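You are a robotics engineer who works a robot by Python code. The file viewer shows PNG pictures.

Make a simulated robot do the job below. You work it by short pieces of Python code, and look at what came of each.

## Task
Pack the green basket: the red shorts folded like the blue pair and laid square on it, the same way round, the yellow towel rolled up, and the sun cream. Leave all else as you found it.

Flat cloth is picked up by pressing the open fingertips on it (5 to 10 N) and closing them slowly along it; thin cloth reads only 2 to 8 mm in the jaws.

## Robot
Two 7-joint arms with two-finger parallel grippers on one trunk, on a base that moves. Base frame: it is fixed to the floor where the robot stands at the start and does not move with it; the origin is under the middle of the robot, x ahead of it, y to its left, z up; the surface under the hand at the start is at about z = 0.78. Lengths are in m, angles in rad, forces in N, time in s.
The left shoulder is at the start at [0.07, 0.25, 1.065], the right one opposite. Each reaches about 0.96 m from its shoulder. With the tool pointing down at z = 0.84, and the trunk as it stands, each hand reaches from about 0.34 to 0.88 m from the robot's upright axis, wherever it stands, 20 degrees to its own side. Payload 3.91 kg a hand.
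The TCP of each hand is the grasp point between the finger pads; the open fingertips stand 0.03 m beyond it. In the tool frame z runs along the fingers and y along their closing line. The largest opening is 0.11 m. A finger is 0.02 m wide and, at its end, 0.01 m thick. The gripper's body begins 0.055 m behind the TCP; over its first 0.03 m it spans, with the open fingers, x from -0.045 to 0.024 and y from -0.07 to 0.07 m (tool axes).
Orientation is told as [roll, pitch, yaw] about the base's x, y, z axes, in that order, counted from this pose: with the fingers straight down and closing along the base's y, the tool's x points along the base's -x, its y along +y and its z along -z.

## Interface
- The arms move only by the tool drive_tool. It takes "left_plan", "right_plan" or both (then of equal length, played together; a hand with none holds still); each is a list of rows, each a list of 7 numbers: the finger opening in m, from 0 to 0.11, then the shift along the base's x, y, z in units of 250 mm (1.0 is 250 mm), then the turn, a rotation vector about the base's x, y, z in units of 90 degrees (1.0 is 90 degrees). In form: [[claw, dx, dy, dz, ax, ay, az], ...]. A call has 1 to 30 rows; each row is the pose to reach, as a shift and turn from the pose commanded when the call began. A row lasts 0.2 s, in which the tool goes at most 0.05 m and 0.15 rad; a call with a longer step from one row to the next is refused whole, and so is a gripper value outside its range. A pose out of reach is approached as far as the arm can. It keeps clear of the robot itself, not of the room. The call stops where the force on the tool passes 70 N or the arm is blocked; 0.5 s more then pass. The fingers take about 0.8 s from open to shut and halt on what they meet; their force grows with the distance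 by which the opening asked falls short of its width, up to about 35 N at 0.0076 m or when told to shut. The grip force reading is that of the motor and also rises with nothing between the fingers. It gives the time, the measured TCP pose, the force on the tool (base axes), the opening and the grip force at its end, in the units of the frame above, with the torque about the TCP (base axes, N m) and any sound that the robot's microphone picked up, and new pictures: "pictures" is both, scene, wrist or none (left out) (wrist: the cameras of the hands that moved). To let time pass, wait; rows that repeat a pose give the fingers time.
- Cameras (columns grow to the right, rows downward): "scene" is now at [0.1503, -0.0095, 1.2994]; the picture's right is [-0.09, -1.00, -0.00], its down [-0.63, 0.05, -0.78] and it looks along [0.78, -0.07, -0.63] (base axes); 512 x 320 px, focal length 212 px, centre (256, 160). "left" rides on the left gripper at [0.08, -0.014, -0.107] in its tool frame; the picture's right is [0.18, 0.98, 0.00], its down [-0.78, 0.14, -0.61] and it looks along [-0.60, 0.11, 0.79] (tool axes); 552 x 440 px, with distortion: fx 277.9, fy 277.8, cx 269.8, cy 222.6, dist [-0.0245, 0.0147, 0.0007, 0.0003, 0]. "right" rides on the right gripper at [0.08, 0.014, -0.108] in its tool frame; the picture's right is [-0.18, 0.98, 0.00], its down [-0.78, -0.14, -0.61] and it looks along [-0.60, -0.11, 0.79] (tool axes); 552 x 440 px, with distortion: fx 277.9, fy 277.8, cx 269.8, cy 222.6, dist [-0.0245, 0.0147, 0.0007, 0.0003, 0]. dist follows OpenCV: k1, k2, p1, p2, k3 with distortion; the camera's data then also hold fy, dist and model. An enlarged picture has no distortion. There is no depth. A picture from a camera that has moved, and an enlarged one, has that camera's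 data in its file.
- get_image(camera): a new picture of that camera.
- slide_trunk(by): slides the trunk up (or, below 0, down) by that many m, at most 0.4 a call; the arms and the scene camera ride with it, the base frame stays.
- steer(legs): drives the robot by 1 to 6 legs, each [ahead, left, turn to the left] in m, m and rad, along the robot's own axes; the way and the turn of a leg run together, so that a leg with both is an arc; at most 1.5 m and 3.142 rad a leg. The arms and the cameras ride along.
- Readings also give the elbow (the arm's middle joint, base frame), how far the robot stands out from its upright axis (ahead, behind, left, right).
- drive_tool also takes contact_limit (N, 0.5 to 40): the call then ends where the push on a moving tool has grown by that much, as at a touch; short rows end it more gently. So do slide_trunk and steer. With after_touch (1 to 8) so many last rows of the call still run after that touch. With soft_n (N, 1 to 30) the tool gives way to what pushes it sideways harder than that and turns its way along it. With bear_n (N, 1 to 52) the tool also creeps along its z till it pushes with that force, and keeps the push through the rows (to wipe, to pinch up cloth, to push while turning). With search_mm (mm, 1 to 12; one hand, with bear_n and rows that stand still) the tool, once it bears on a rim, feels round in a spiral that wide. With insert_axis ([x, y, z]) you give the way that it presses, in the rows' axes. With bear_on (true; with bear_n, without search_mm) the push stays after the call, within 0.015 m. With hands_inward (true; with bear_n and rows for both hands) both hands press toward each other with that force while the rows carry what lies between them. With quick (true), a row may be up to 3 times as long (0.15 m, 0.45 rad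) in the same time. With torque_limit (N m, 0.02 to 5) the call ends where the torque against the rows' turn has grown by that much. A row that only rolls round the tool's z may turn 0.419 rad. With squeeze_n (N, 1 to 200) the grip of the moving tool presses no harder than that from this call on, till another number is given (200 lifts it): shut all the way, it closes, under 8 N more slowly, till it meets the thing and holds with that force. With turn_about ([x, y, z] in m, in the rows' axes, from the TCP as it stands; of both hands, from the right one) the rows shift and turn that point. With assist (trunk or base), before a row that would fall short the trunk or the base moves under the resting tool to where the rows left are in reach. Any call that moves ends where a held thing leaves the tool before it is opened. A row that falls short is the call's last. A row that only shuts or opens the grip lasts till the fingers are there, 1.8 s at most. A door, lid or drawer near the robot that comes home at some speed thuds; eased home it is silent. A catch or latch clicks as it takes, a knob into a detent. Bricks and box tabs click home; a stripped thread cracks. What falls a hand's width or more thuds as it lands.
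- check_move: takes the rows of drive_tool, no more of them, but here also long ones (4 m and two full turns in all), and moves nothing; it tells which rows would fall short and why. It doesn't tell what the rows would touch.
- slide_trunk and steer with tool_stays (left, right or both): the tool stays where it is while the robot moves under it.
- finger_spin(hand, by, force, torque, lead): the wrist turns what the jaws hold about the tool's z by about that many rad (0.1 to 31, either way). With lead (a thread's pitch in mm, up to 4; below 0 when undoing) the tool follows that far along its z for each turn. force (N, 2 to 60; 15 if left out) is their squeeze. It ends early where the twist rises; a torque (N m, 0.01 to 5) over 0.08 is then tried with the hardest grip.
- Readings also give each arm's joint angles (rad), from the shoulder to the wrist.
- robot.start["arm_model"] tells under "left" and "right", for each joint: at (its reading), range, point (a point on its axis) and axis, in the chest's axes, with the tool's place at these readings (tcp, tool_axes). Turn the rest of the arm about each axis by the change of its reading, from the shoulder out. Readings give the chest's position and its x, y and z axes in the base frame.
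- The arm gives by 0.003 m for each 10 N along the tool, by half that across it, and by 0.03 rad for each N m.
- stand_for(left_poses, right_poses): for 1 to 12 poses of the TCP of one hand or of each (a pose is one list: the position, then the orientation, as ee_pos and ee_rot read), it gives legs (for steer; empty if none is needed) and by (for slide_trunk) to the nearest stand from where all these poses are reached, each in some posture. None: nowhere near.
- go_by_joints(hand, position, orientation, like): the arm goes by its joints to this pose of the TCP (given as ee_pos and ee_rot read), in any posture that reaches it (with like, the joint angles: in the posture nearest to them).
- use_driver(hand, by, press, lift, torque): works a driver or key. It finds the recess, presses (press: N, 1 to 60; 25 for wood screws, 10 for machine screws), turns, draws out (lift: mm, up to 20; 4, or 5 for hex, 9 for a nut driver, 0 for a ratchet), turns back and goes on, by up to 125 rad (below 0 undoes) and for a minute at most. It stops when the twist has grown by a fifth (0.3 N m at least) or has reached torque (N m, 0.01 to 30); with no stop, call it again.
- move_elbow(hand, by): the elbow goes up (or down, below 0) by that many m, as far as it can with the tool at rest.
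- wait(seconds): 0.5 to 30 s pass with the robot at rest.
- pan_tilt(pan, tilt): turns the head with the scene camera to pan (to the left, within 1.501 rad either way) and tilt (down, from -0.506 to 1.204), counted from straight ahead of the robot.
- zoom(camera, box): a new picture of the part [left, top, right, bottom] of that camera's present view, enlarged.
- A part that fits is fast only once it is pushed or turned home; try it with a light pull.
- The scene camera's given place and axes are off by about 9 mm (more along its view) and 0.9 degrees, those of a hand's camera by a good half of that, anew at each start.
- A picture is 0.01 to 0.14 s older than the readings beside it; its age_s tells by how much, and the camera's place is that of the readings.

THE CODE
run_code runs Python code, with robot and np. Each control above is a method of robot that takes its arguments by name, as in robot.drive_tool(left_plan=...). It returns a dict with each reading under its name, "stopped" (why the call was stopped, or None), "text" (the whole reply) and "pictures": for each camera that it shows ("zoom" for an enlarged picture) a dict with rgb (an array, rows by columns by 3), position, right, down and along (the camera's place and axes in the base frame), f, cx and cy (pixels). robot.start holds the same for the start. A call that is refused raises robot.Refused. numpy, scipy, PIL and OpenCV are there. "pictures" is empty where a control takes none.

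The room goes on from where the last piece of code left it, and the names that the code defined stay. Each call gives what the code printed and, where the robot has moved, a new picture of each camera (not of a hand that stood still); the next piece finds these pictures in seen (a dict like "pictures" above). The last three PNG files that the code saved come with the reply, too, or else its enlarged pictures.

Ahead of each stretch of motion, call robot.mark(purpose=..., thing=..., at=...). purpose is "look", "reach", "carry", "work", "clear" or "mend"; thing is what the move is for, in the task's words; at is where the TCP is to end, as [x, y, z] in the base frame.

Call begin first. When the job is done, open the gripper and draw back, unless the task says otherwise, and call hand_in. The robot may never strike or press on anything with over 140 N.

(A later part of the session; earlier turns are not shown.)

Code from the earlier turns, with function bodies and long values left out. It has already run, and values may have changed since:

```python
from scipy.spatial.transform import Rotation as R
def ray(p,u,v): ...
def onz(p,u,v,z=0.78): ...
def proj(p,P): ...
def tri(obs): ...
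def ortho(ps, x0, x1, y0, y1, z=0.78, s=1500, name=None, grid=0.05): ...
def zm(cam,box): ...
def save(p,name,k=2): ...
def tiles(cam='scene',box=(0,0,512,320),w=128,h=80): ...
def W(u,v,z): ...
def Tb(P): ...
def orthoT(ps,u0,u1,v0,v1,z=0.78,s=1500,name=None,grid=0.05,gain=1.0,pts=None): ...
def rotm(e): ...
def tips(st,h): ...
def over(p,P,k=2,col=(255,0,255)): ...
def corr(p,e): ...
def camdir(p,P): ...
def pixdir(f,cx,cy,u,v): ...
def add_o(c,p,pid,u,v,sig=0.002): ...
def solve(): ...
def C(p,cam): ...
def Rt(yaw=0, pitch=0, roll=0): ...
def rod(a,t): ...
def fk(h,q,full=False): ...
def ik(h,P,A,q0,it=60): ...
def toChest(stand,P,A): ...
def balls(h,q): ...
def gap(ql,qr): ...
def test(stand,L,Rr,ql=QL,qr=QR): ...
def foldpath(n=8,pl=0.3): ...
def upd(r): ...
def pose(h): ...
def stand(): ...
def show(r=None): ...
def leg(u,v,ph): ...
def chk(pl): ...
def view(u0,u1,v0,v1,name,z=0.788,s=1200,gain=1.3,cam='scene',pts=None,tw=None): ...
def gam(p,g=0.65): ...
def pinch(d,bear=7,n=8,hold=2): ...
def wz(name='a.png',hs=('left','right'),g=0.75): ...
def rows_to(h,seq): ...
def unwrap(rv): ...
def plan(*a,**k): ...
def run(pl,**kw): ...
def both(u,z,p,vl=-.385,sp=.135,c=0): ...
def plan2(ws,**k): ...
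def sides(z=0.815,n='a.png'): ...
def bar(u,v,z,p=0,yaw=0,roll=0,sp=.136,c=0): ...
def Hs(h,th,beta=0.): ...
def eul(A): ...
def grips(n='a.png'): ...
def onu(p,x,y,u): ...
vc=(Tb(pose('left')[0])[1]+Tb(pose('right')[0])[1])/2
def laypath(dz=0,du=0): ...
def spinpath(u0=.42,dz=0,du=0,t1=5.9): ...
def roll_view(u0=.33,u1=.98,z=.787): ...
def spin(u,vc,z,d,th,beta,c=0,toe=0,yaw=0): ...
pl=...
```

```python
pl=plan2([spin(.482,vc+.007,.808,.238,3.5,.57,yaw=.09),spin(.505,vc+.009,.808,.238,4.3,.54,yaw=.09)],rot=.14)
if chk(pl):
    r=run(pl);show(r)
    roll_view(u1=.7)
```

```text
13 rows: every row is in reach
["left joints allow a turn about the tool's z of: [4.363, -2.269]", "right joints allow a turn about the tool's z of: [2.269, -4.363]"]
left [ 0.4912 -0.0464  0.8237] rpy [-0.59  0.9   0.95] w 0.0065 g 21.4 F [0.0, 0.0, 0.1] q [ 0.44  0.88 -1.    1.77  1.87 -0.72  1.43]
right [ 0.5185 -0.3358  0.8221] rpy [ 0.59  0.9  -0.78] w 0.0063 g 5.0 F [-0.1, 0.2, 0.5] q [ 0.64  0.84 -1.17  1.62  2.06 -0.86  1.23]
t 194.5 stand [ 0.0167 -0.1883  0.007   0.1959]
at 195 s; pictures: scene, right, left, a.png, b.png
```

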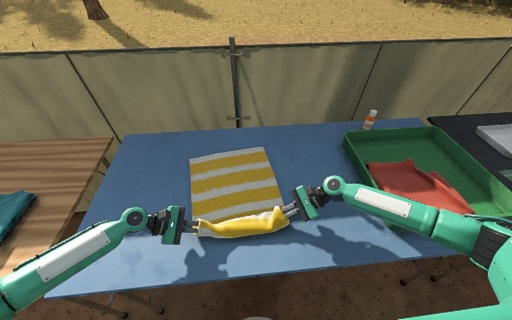

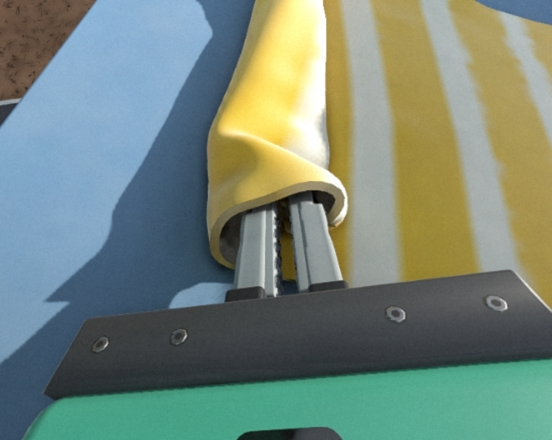

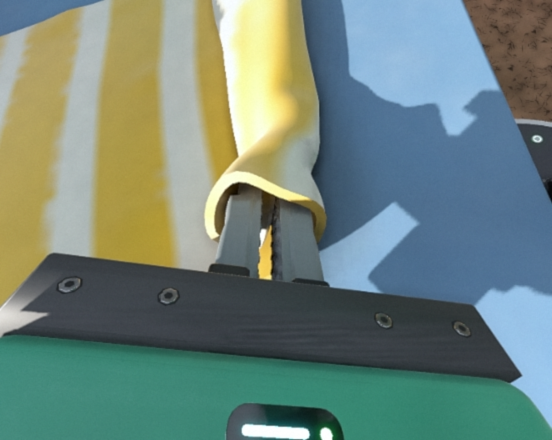

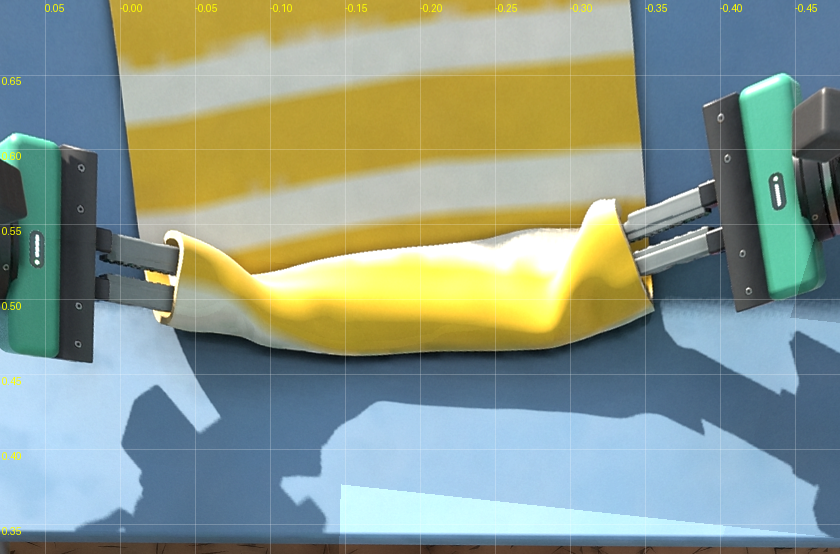

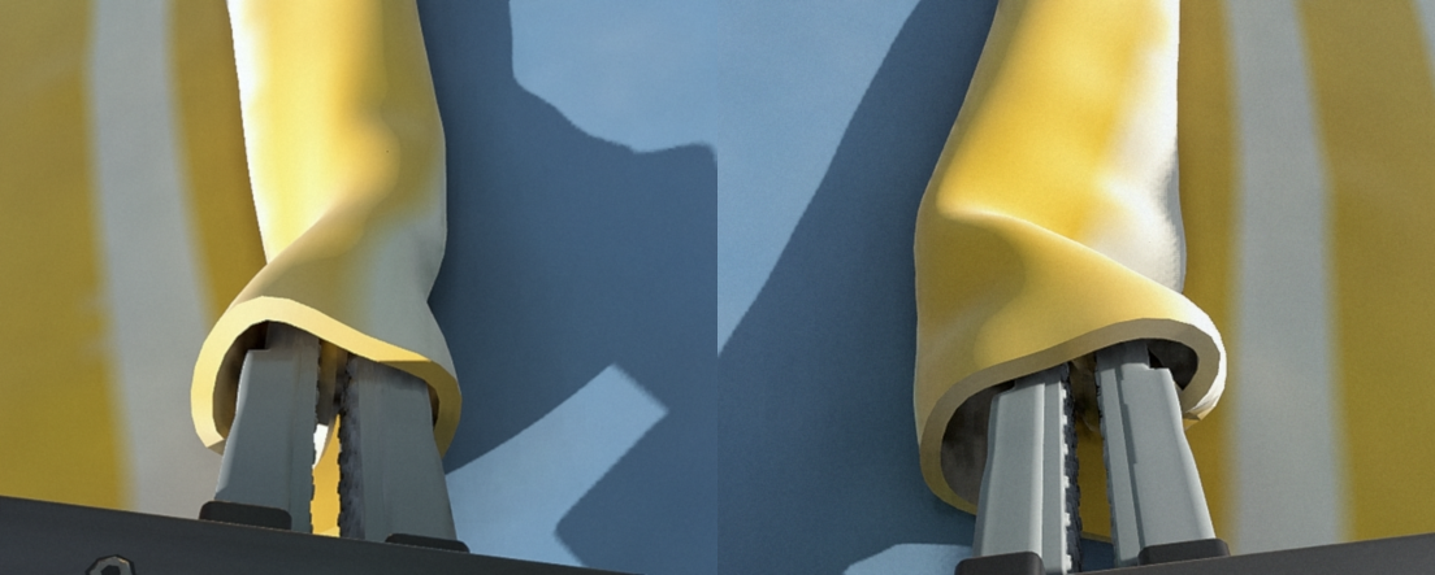

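```python
pl=plan2([spin(.532,vc+.012,.809,.238,5.3,.55,yaw=.09),spin(.562,vc+.015,.81,.238,6.4,.56,yaw=.09)],rot=.14)
if chk(pl):
    r=run(pl);show(r)
    roll_view(u0=.4,u1=.95)
```

```text
17 rows: every row is in reach
["left joints allow a turn about the tool's z of: [6.283, 0.0]", "right joints allow a turn about the tool's z of: [0.0, -6.283]"]
left [ 0.5498 -0.0409  0.8261] rpy [ 1.01 -0.11 -2.99] w 0.0063 g 20.3 F [-0.2, 0.3, -0.2] q [ 1.16  0.86 -1.9   1.63  2.71 -0.47  3.02]
right [ 0.5754 -0.3284  0.8265] rpy [-1.01 -0.1  -3.11] w 0.006 g 4.0 F [0.0, -0.8, 0.8] q [ 1.14  0.77 -1.82  1.46  2.62 -0.71  3.02]
t 198.4 stand [ 0.0167 -0.1883  0.007   0.1948]
at 199 s; pictures: scene, right, left, a.png, b.png
```

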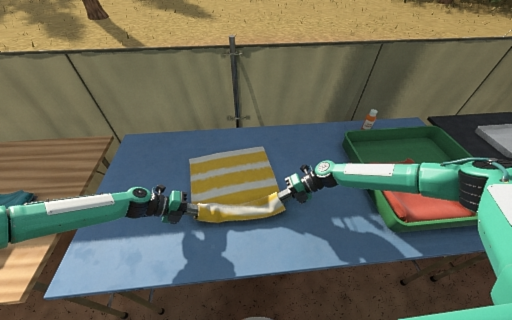

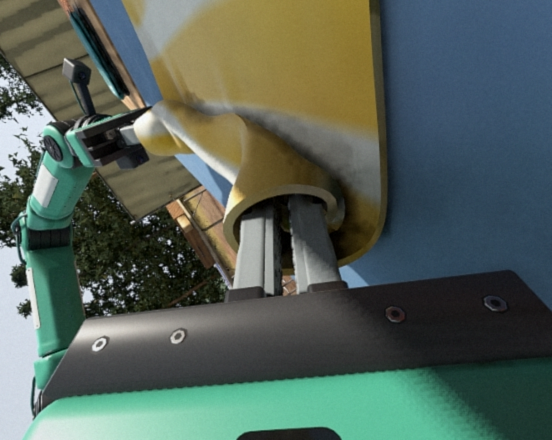

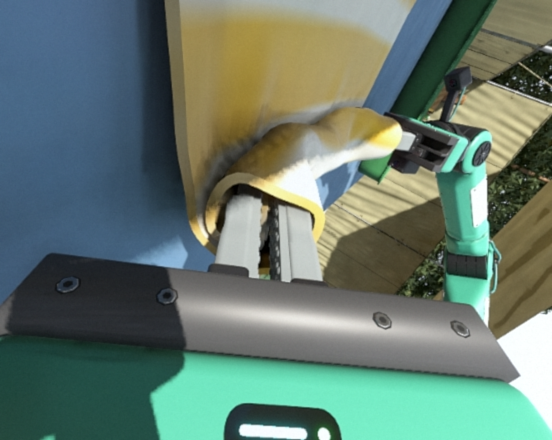

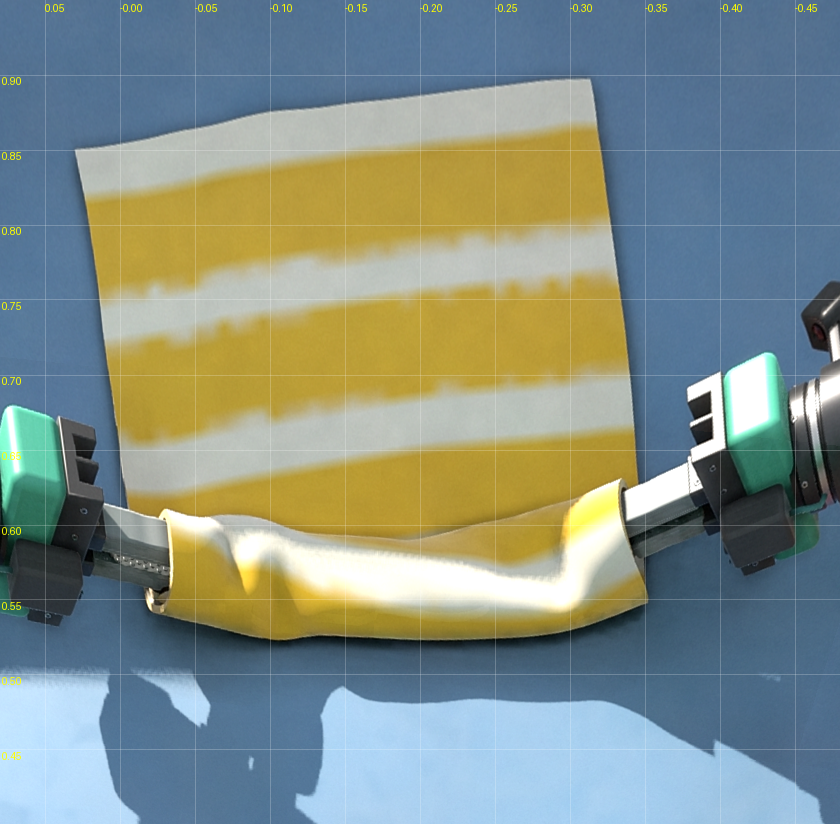

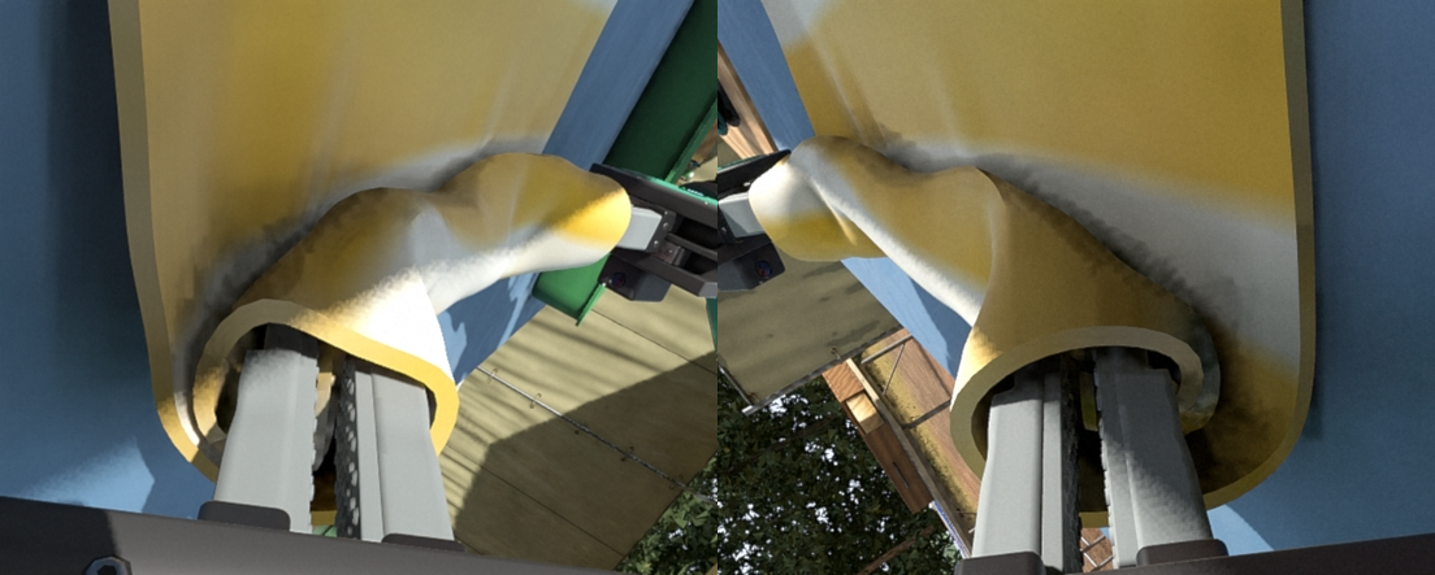

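```python
w0=spin(.562,vc+.015,.81,.238,6.35,.56,yaw=.09,c=.018)
r=run(plan2([w0],n=3,ease=False))
pl=plan2([spin(.562,vc+.015,.821,.29,6.3,.56,yaw=.09,c=.018),spin(.562,vc+.015,.84,.37,6.1,.6,yaw=.09,c=.018),spin(.555,vc+.015,.87,.44,5.2,.7,yaw=.09,c=.018)],step=.015,rot=.14)
if chk(pl):
    robot.mark(purpose='work',thing='yellow towel',at=W(.535,vc+.26,.89).tolist())
    r=run(pl);show(r)
    roll_view(u0=.4,u1=.95)
```

```text
13 rows: every row is in reach
["left joints allow a turn about the tool's z of: [5.411, -1.222]", "right joints allow a turn about the tool's z of: [1.222, -5.236]"]
left [0.5336 0.0563 0.8897] rpy [0.51 0.74 2.35] w 0.0175 g 0.1 F [0.1, 0.7, -0.4] q [ 1.2   1.12 -1.76  1.78  2.29 -0.65  2.19]
right [ 0.5766 -0.4268  0.8897] rpy [-0.5   0.74 -2.16] w 0.0175 g 0.1 F [0.5, -0.9, 0.6] q [ 1.17  0.98 -1.65  1.58  2.31 -0.88  2.07]
t 203.5 stand [ 0.0167 -0.1883  0.007   0.1953]
at 204 s; pictures: scene, right, left, a.png, b.png
```

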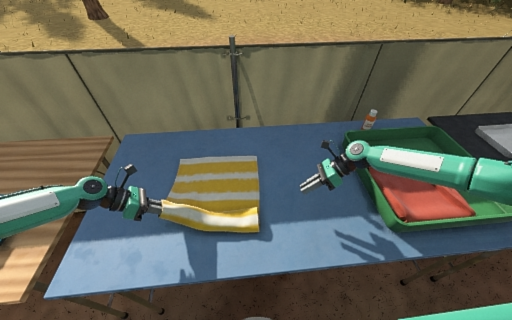

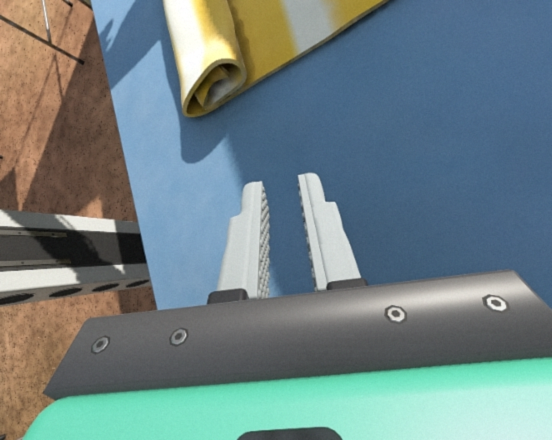

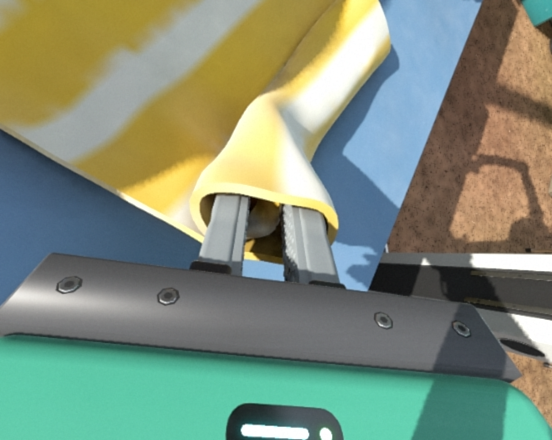

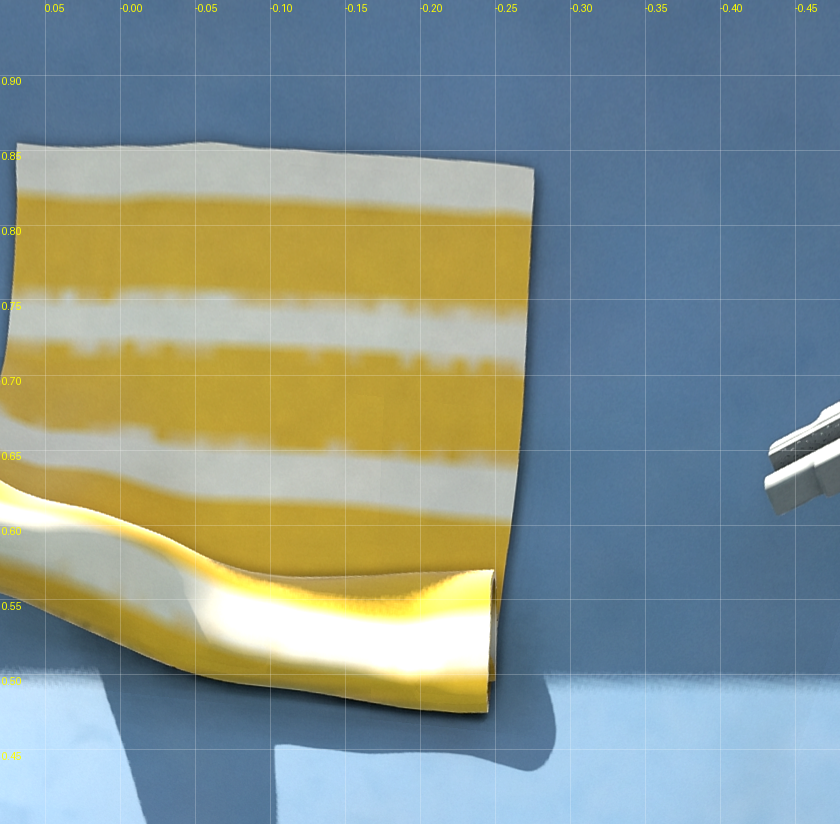

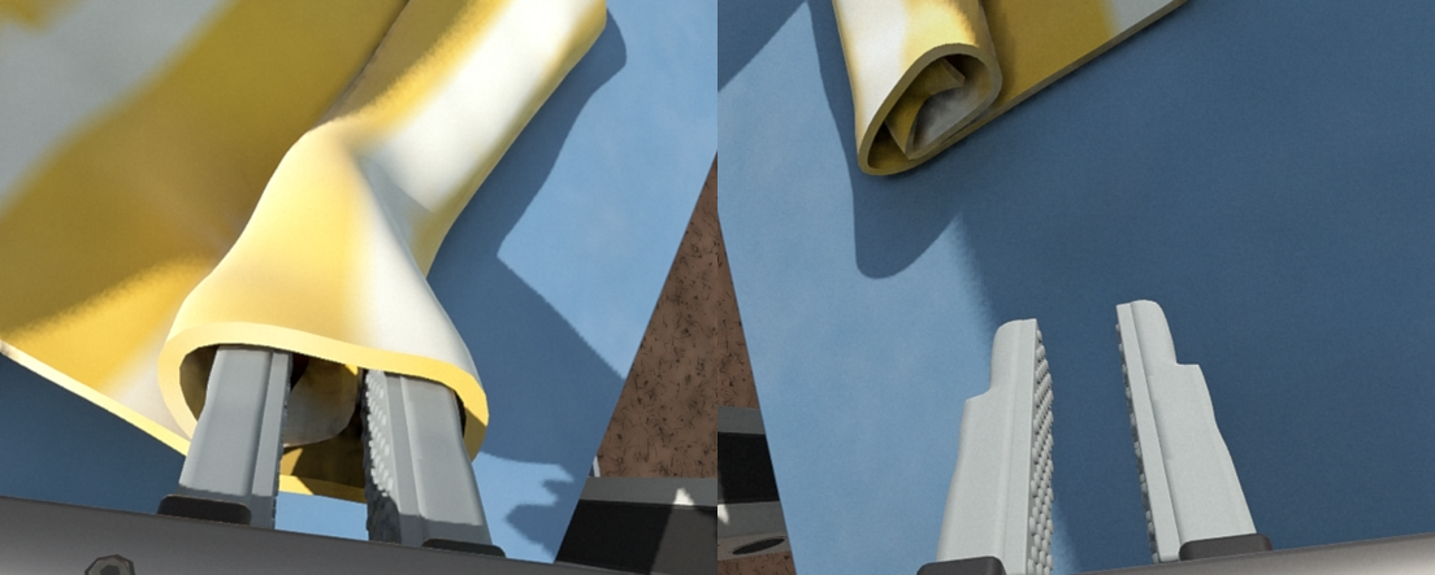

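```python
def one(h,tip,th,beta,c,yaw=0):
    A=R.from_euler('z',yaw).as_matrix()@Hs(h,th,beta);return (tuple(Tb(W(*tip)-0.03*A[:,2])),A,c)
pl=plan(L=[one('left',(.542,.03,.84),5.6,.62,.013),one('left',(.548,.026,.815),6.0,.57,.012),one('left',(.55,.025,.81),6.1,.56,.012)],
        Rr=[((.56,-.3,.92),Rt(yaw=-1.2,roll=.45),.06),((.54,-.13,.91),Rt(yaw=-.25,roll=.05),.09),((.533,-.095,.875),Rt(yaw=-.05),.09)],step=.04,rot=.14)
if chk(pl):
    robot.mark(purpose='mend',thing='yellow towel',at=W(.533,-.095,.835).tolist())
    r=run(pl);show(r)
    vc=-0.1
    roll_view(u0=.4,u1=.95)
```

```text
17 rows: every row is in reach
["left joints allow a turn about the tool's z of: [5.934, -0.349]", "right joints allow a turn about the tool's z of: [1.396, -4.538]"]
left [0.55   0.0512 0.8254] rpy [1.   0.15 3.05] w 0.0118 g 0.3 F [-0.1, 0.7, -0.1] q [ 1.1   0.97 -1.79  1.52  2.66 -0.75  2.63]
right [ 0.5325 -0.0946  0.8747] rpy [-0.    0.01 -0.06] w 0.0895 g 0.1 F [0.1, -0.2, 0.4] q [ 1.48  0.03 -1.98  1.49  1.51 -1.15  1.56]
t 208.2 stand [ 0.0167 -0.1883  0.007   0.196 ]
at 208 s; pictures: scene, right, left, a.png, b.png
```

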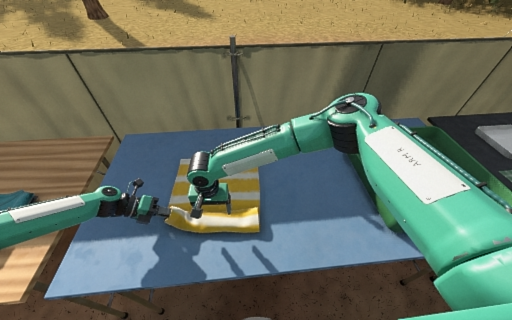

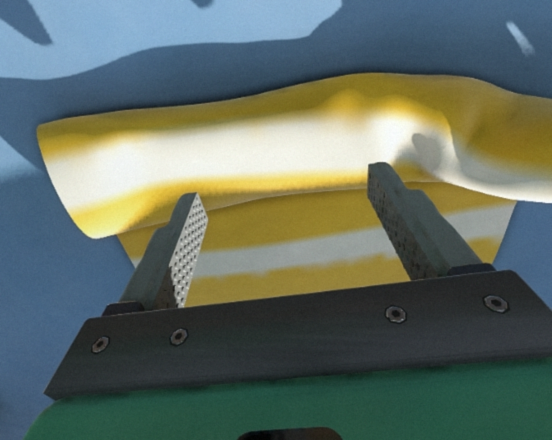

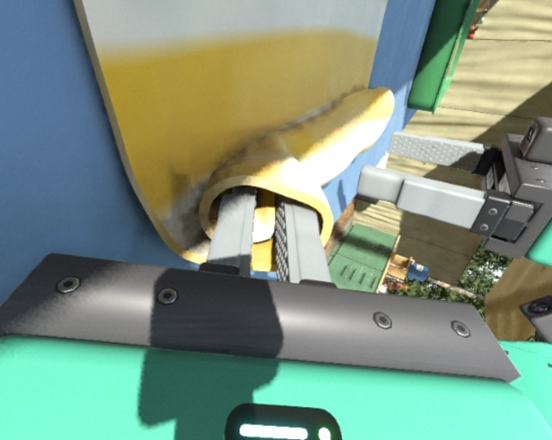

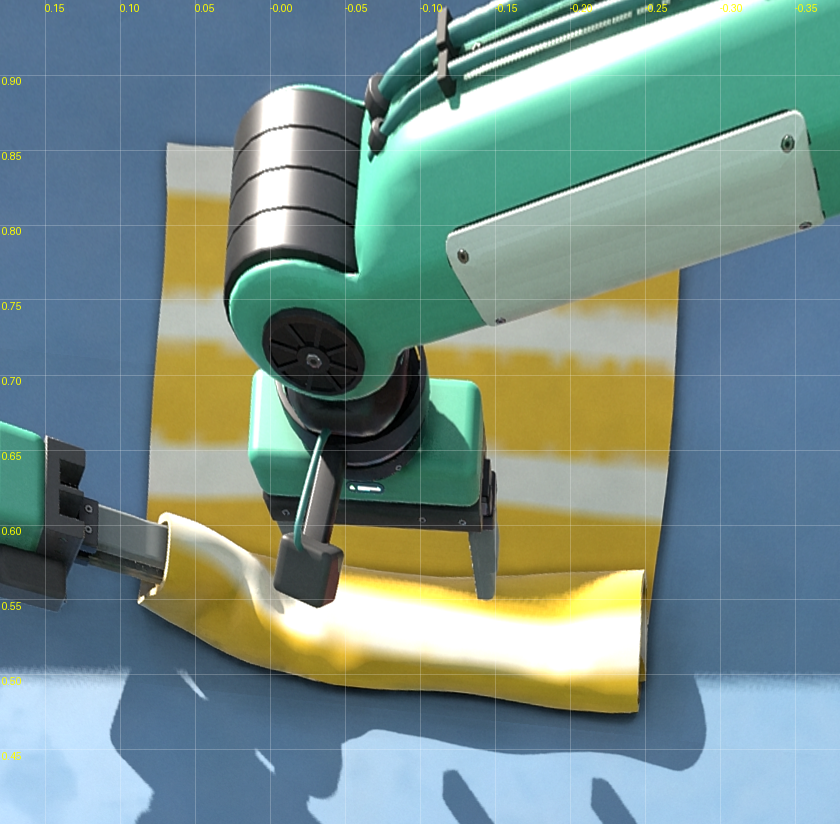

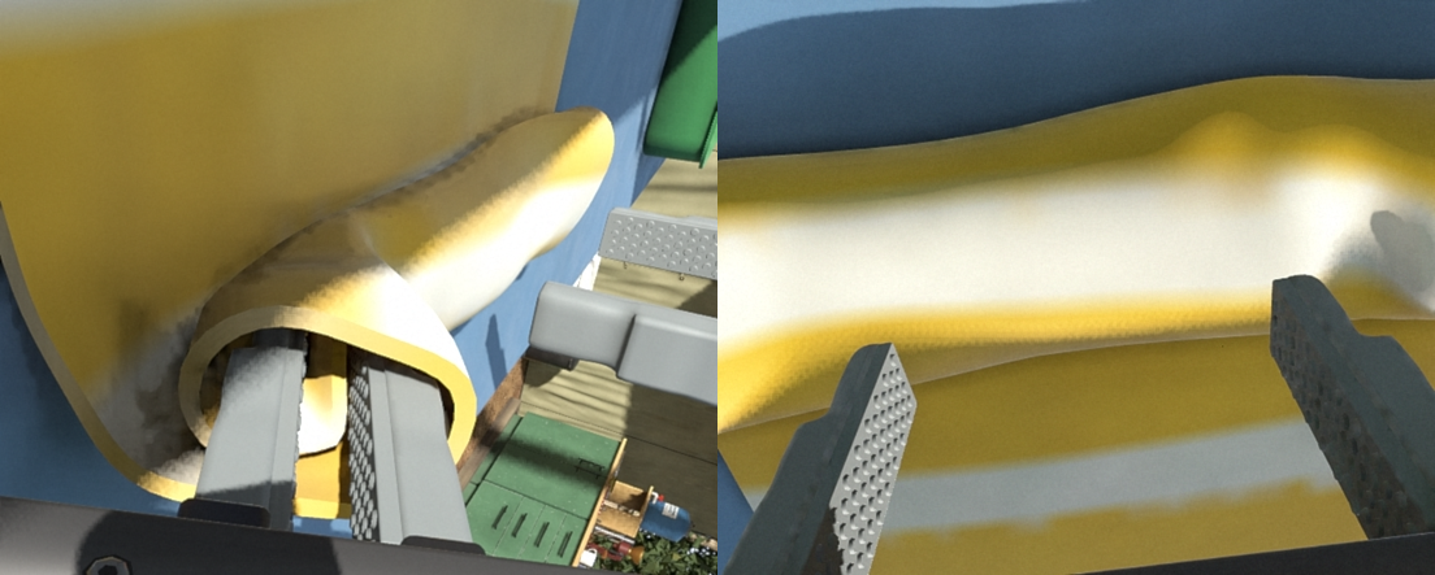

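```python
r=run(plan(Rr=[((.52,-.095,.852),Rt(yaw=-.05),.09)],n=2))
r=run(plan(Rr=[((.519,-.095,.818),Rt(yaw=-.05),.09)],step=.006,ease=False),contact_limit=3);show(r)
save(zm('left',[120,40,440,296]),'c.png',1.3)
pl=plan(L=[one('left',(.55,.05,.82),6.1,.56,.012),one('left',(.55,.10,.838),6.1,.58,.012)],step=.012)
r=run(pl,contact_limit=6);show(r)
roll_view(u0=.4,u1=.95)
```

```text
STOPPED stopped in row 6 (right hand): the force on the tool changed by as much as was asked; the commanded pose now lies on the row's line, as far along as the tool got
["right joints allow a turn about the tool's z of: [1.396, -4.538]", "stopped in row 6 (right hand): the force on the tool changed by as much as was asked; the commanded pose now lies on the row's line, as far along as the tool got"]
left [0.55   0.0512 0.8255] rpy [1.   0.15 3.05] w 0.0118 g 0.3 F [-0.3, 0.8, -0.6] q [ 1.1   0.97 -1.79  1.52  2.66 -0.75  2.63]
right [ 0.5196 -0.0959  0.8297] rpy [ 0.   -0.   -0.05] w 0.0895 g 0.0 F [-0.2, -0.5, 1.8] q [ 1.42  0.01 -2.04  1.47  1.45 -1.09  1.59]
t 210.8 stand [ 0.0167 -0.1883  0.007   0.195 ]
["left joints allow a turn about the tool's z of: [5.934, -0.524]"]
left [0.55   0.1257 0.8552] rpy [0.99 0.15 3.04] w 0.0118 g 0.2 F [-0.3, 0.5, 0.0] q [ 1.13  1.09 -1.76  1.5   2.64 -0.9   2.62]
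right [ 0.5194 -0.0959  0.8295] rpy [ 0.   -0.   -0.05] w 0.0895 g 0.1 F [0.0, -0.2, 1.6] q [ 1.42  0.01 -2.04  1.47  1.45 -1.09  1.59]
t 214.4 stand [ 0.0167 -0.1883  0.007   0.1951]
at 214 s; pictures: scene, right, left, c.png, a.png, b.png
```

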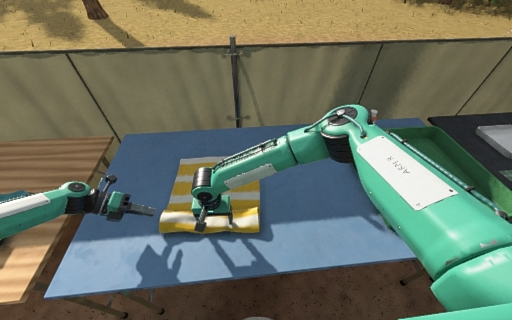

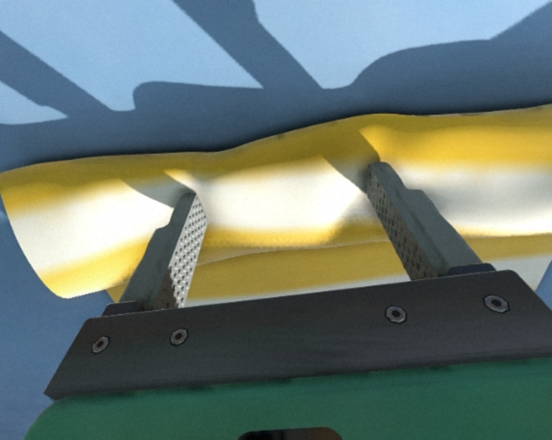

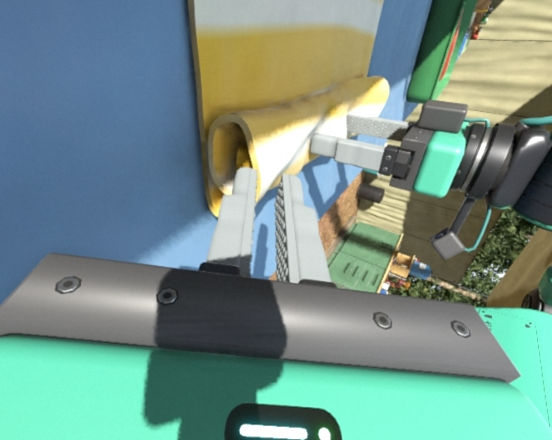

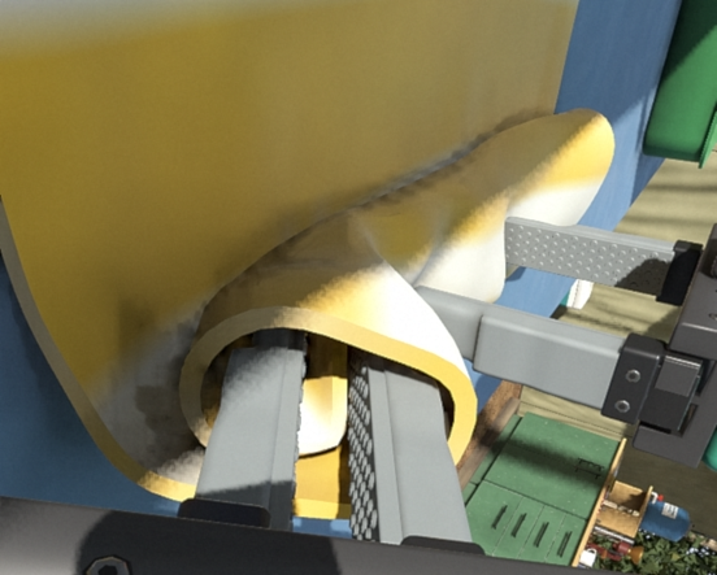

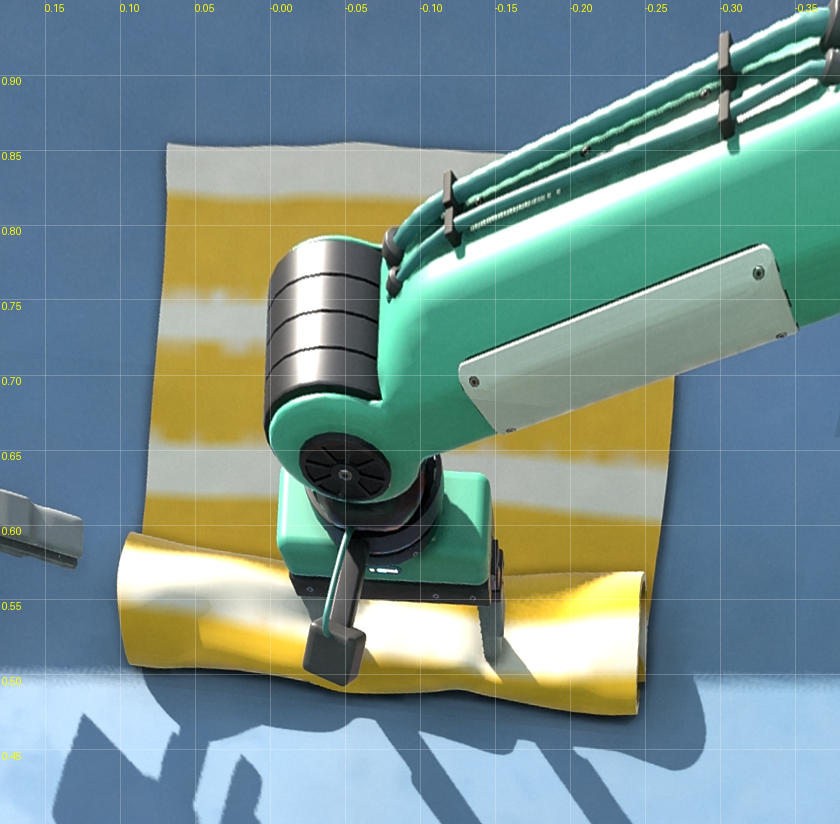

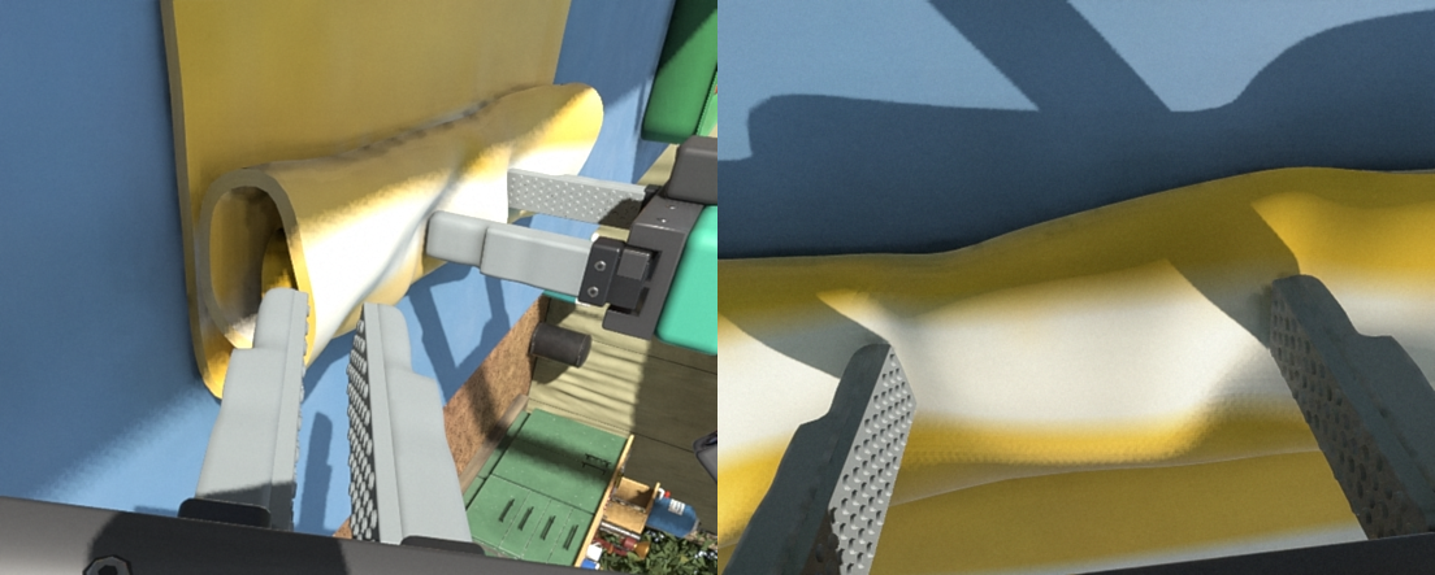

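```python
def tp(u,v,z,yaw=-.06,p=0,c=.075,sp=.176):
    out=[]
    for s in(1,-1):
        A=R.from_euler('z',yaw).as_matrix()@Rt(pitch=p);P=W(u-s*sp/2*np.sin(yaw),v+s*sp/2*np.cos(yaw),z)-0.03*A[:,2];out.append((tuple(Tb(P)),A,c))
    return out
a=tp(.503,-.074,.845);b=tp(.503,-.074,.812)
pl=plan(L=[((.54,.12,.91),Rt(yaw=np.pi+4.9,roll=-.5),.05),((.515,.05,.91),Rt(yaw=.5,roll=-.15),.075),a[0],b[0]],
        Rr=[((.519,-.1,.88),None,.085),((.5,-.155,.885),None,.075),a[1],b[1]],step=.035,rot=.14)
if chk(pl):
    robot.mark(purpose='work',thing='yellow towel',at=W(.62,-.17,.835).tolist())
    r=run(pl)
    r=run(plan2([tp(.51,-.0745,.806),tp(.565,-.078,.805)],step=.012));show(r)
    roll_view(u0=.4,u1=.95)
```

```text
26 rows: every row is in reach
["left joints allow a turn about the tool's z of: [4.014, -1.92]", "right joints allow a turn about the tool's z of: [1.571, -4.363]"]
left [0.5704 0.0101 0.8353] rpy [-0.   -0.   -0.06] w 0.0747 g 0.0 F [-0.9, -0.1, 0.5] q [ 1.43  0.67 -2.    1.72  1.36 -1.08  1.06]
right [ 0.5595 -0.1655  0.8344] rpy [-0.    0.   -0.06] w 0.075 g 0.1 F [-0.4, -0.7, 1.1] q [ 1.45  0.16 -2.03  1.5   1.46 -1.09  1.47]
t 222.7 stand [ 0.0167 -0.1883  0.007   0.1946]
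at 223 s; pictures: scene, right, left, a.png, b.png
```

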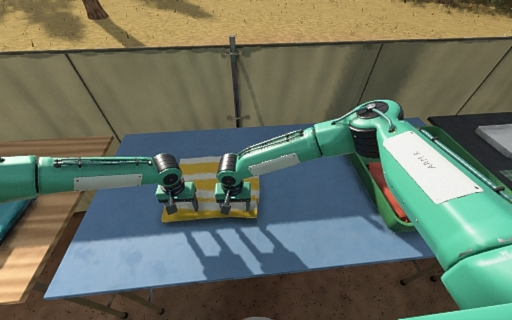

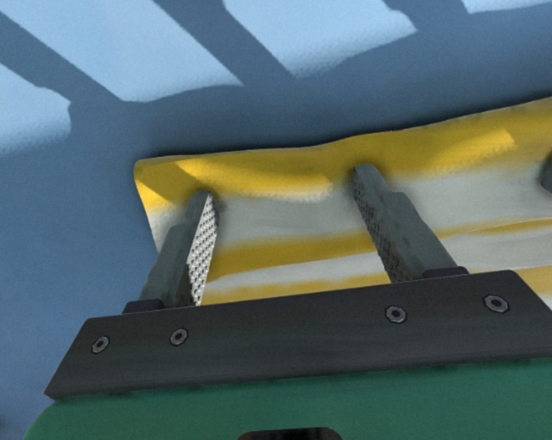

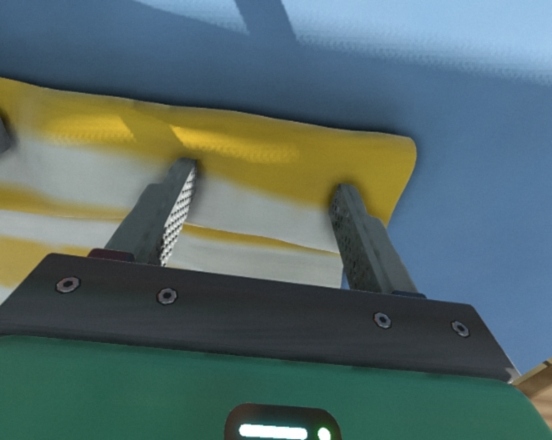

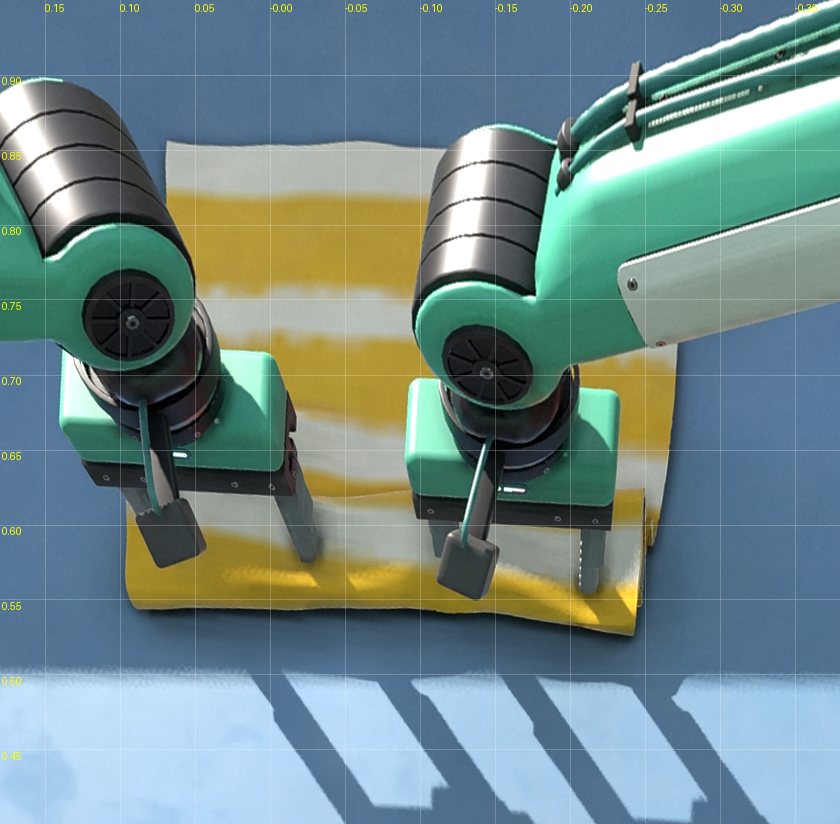

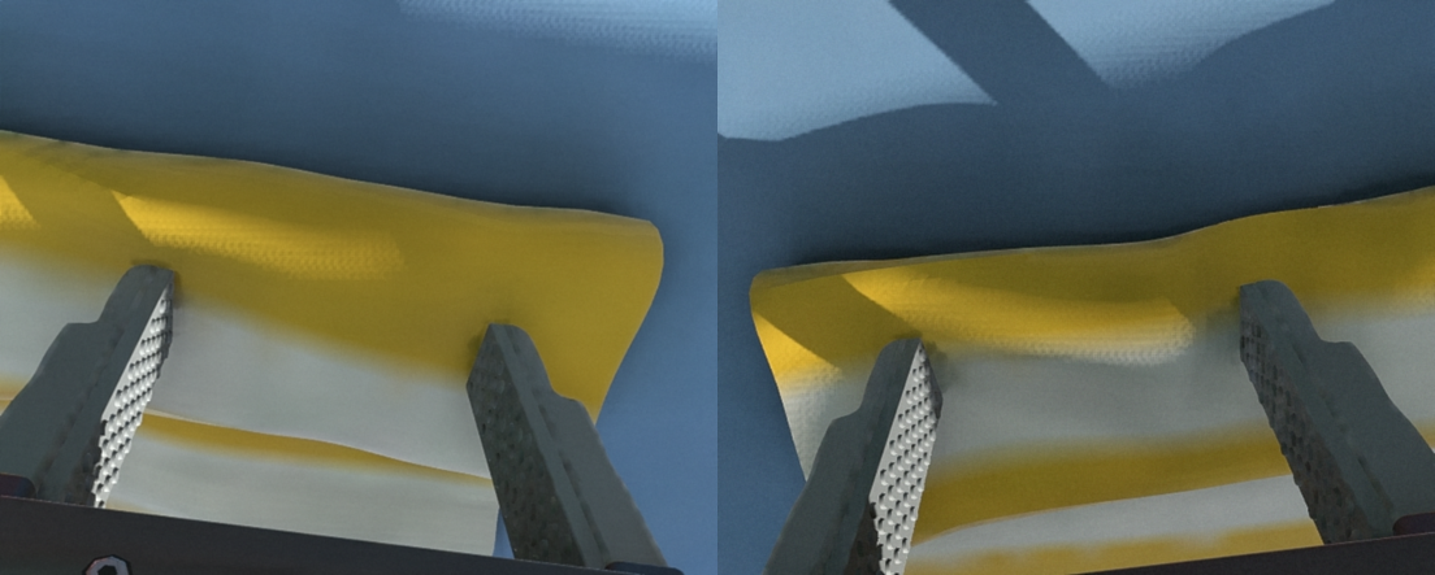

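```python
a=[gam(zm('scene',b),.8) for b in ([225,185,285,228],[145,190,205,233])]
save(np.hstack(a),'a.png',1.4)
save(np.hstack([gam(zm('left',[130,150,430,300]),.8),gam(zm('right',[110,150,410,300]),.8)]),'b.png',1.3)
```

```text
at 223 s; pictures: a.png, b.png
```

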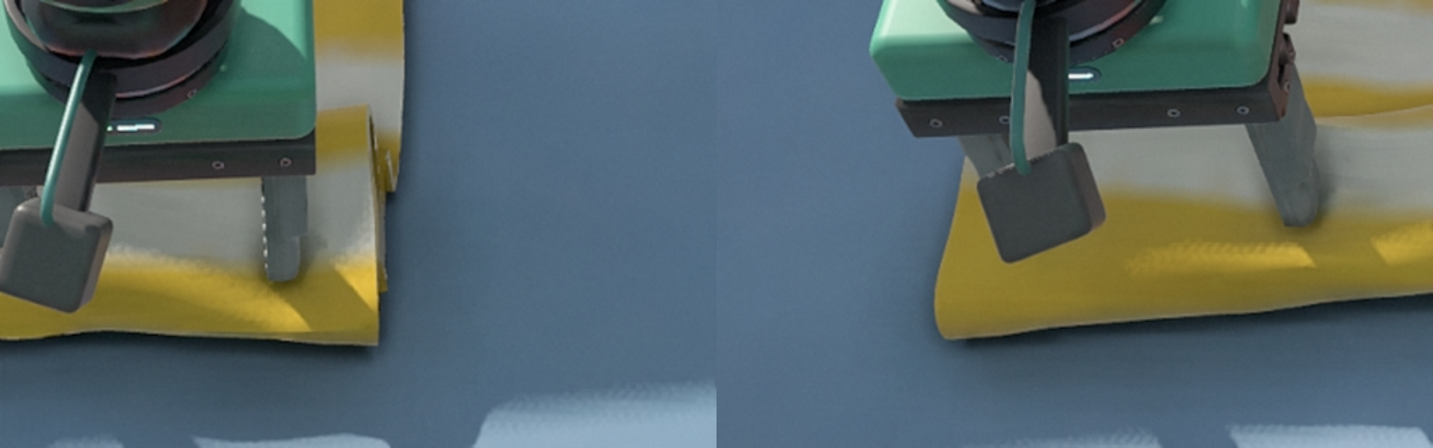

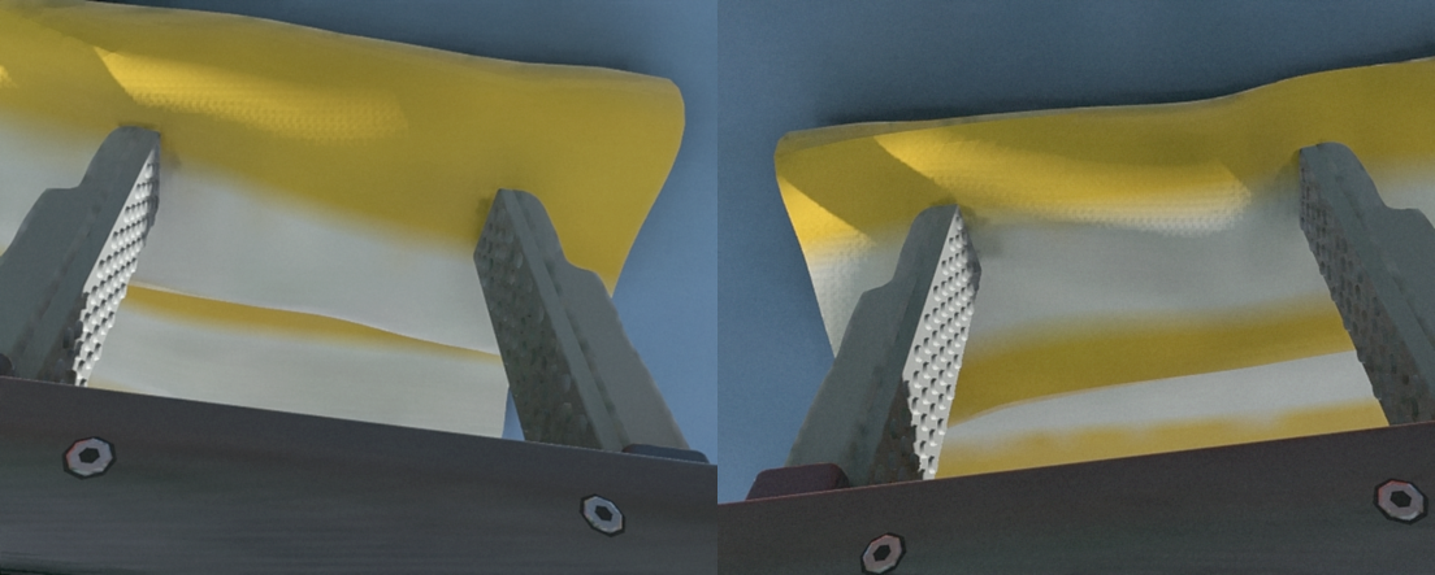

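```python
robot.mark(purpose='mend',thing='yellow towel',at=W(.47,-.16,.833).tolist())
r=run(plan2([tp(.56,-.078,.8025),tp(.47,-.072,.8025)],step=.015));show(r)
def fp(u,v,z,p,c,yaw=-.04,sp=.17):
    out=[]
    for s in(1,-1):
        A=R.from_euler('z',yaw).as_matrix()@Rt(yaw=-s*np.pi/2,pitch=p);P=W(u-s*sp/2*np.sin(yaw),v+s*sp/2*np.cos(yaw),z)-0.03*A[:,2];out.append((tuple(Tb(P)),A,c))
    return out
roll_view(u0=.38,u1=.93)
```

```text
["left joints allow a turn about the tool's z of: [4.363, -1.745]", "right joints allow a turn about the tool's z of: [2.094, -4.712]"]
left [0.4753 0.0154 0.8316] rpy [ 0.    0.   -0.06] w 0.0747 g 0.1 F [-0.4, -0.4, 0.4] q [ 1.4   0.77 -2.05  1.99  1.18 -1.09  1.28]
right [ 0.4655 -0.1601  0.8324] rpy [-0.    0.   -0.06] w 0.0752 g 0.1 F [-0.1, -0.1, -0.4] q [ 1.46  0.15 -2.09  1.76  1.33 -1.08  1.76]
t 224.9 stand [ 0.0167 -0.1883  0.007   0.1948]
at 225 s; pictures: scene, right, left, a.png, b.png
```

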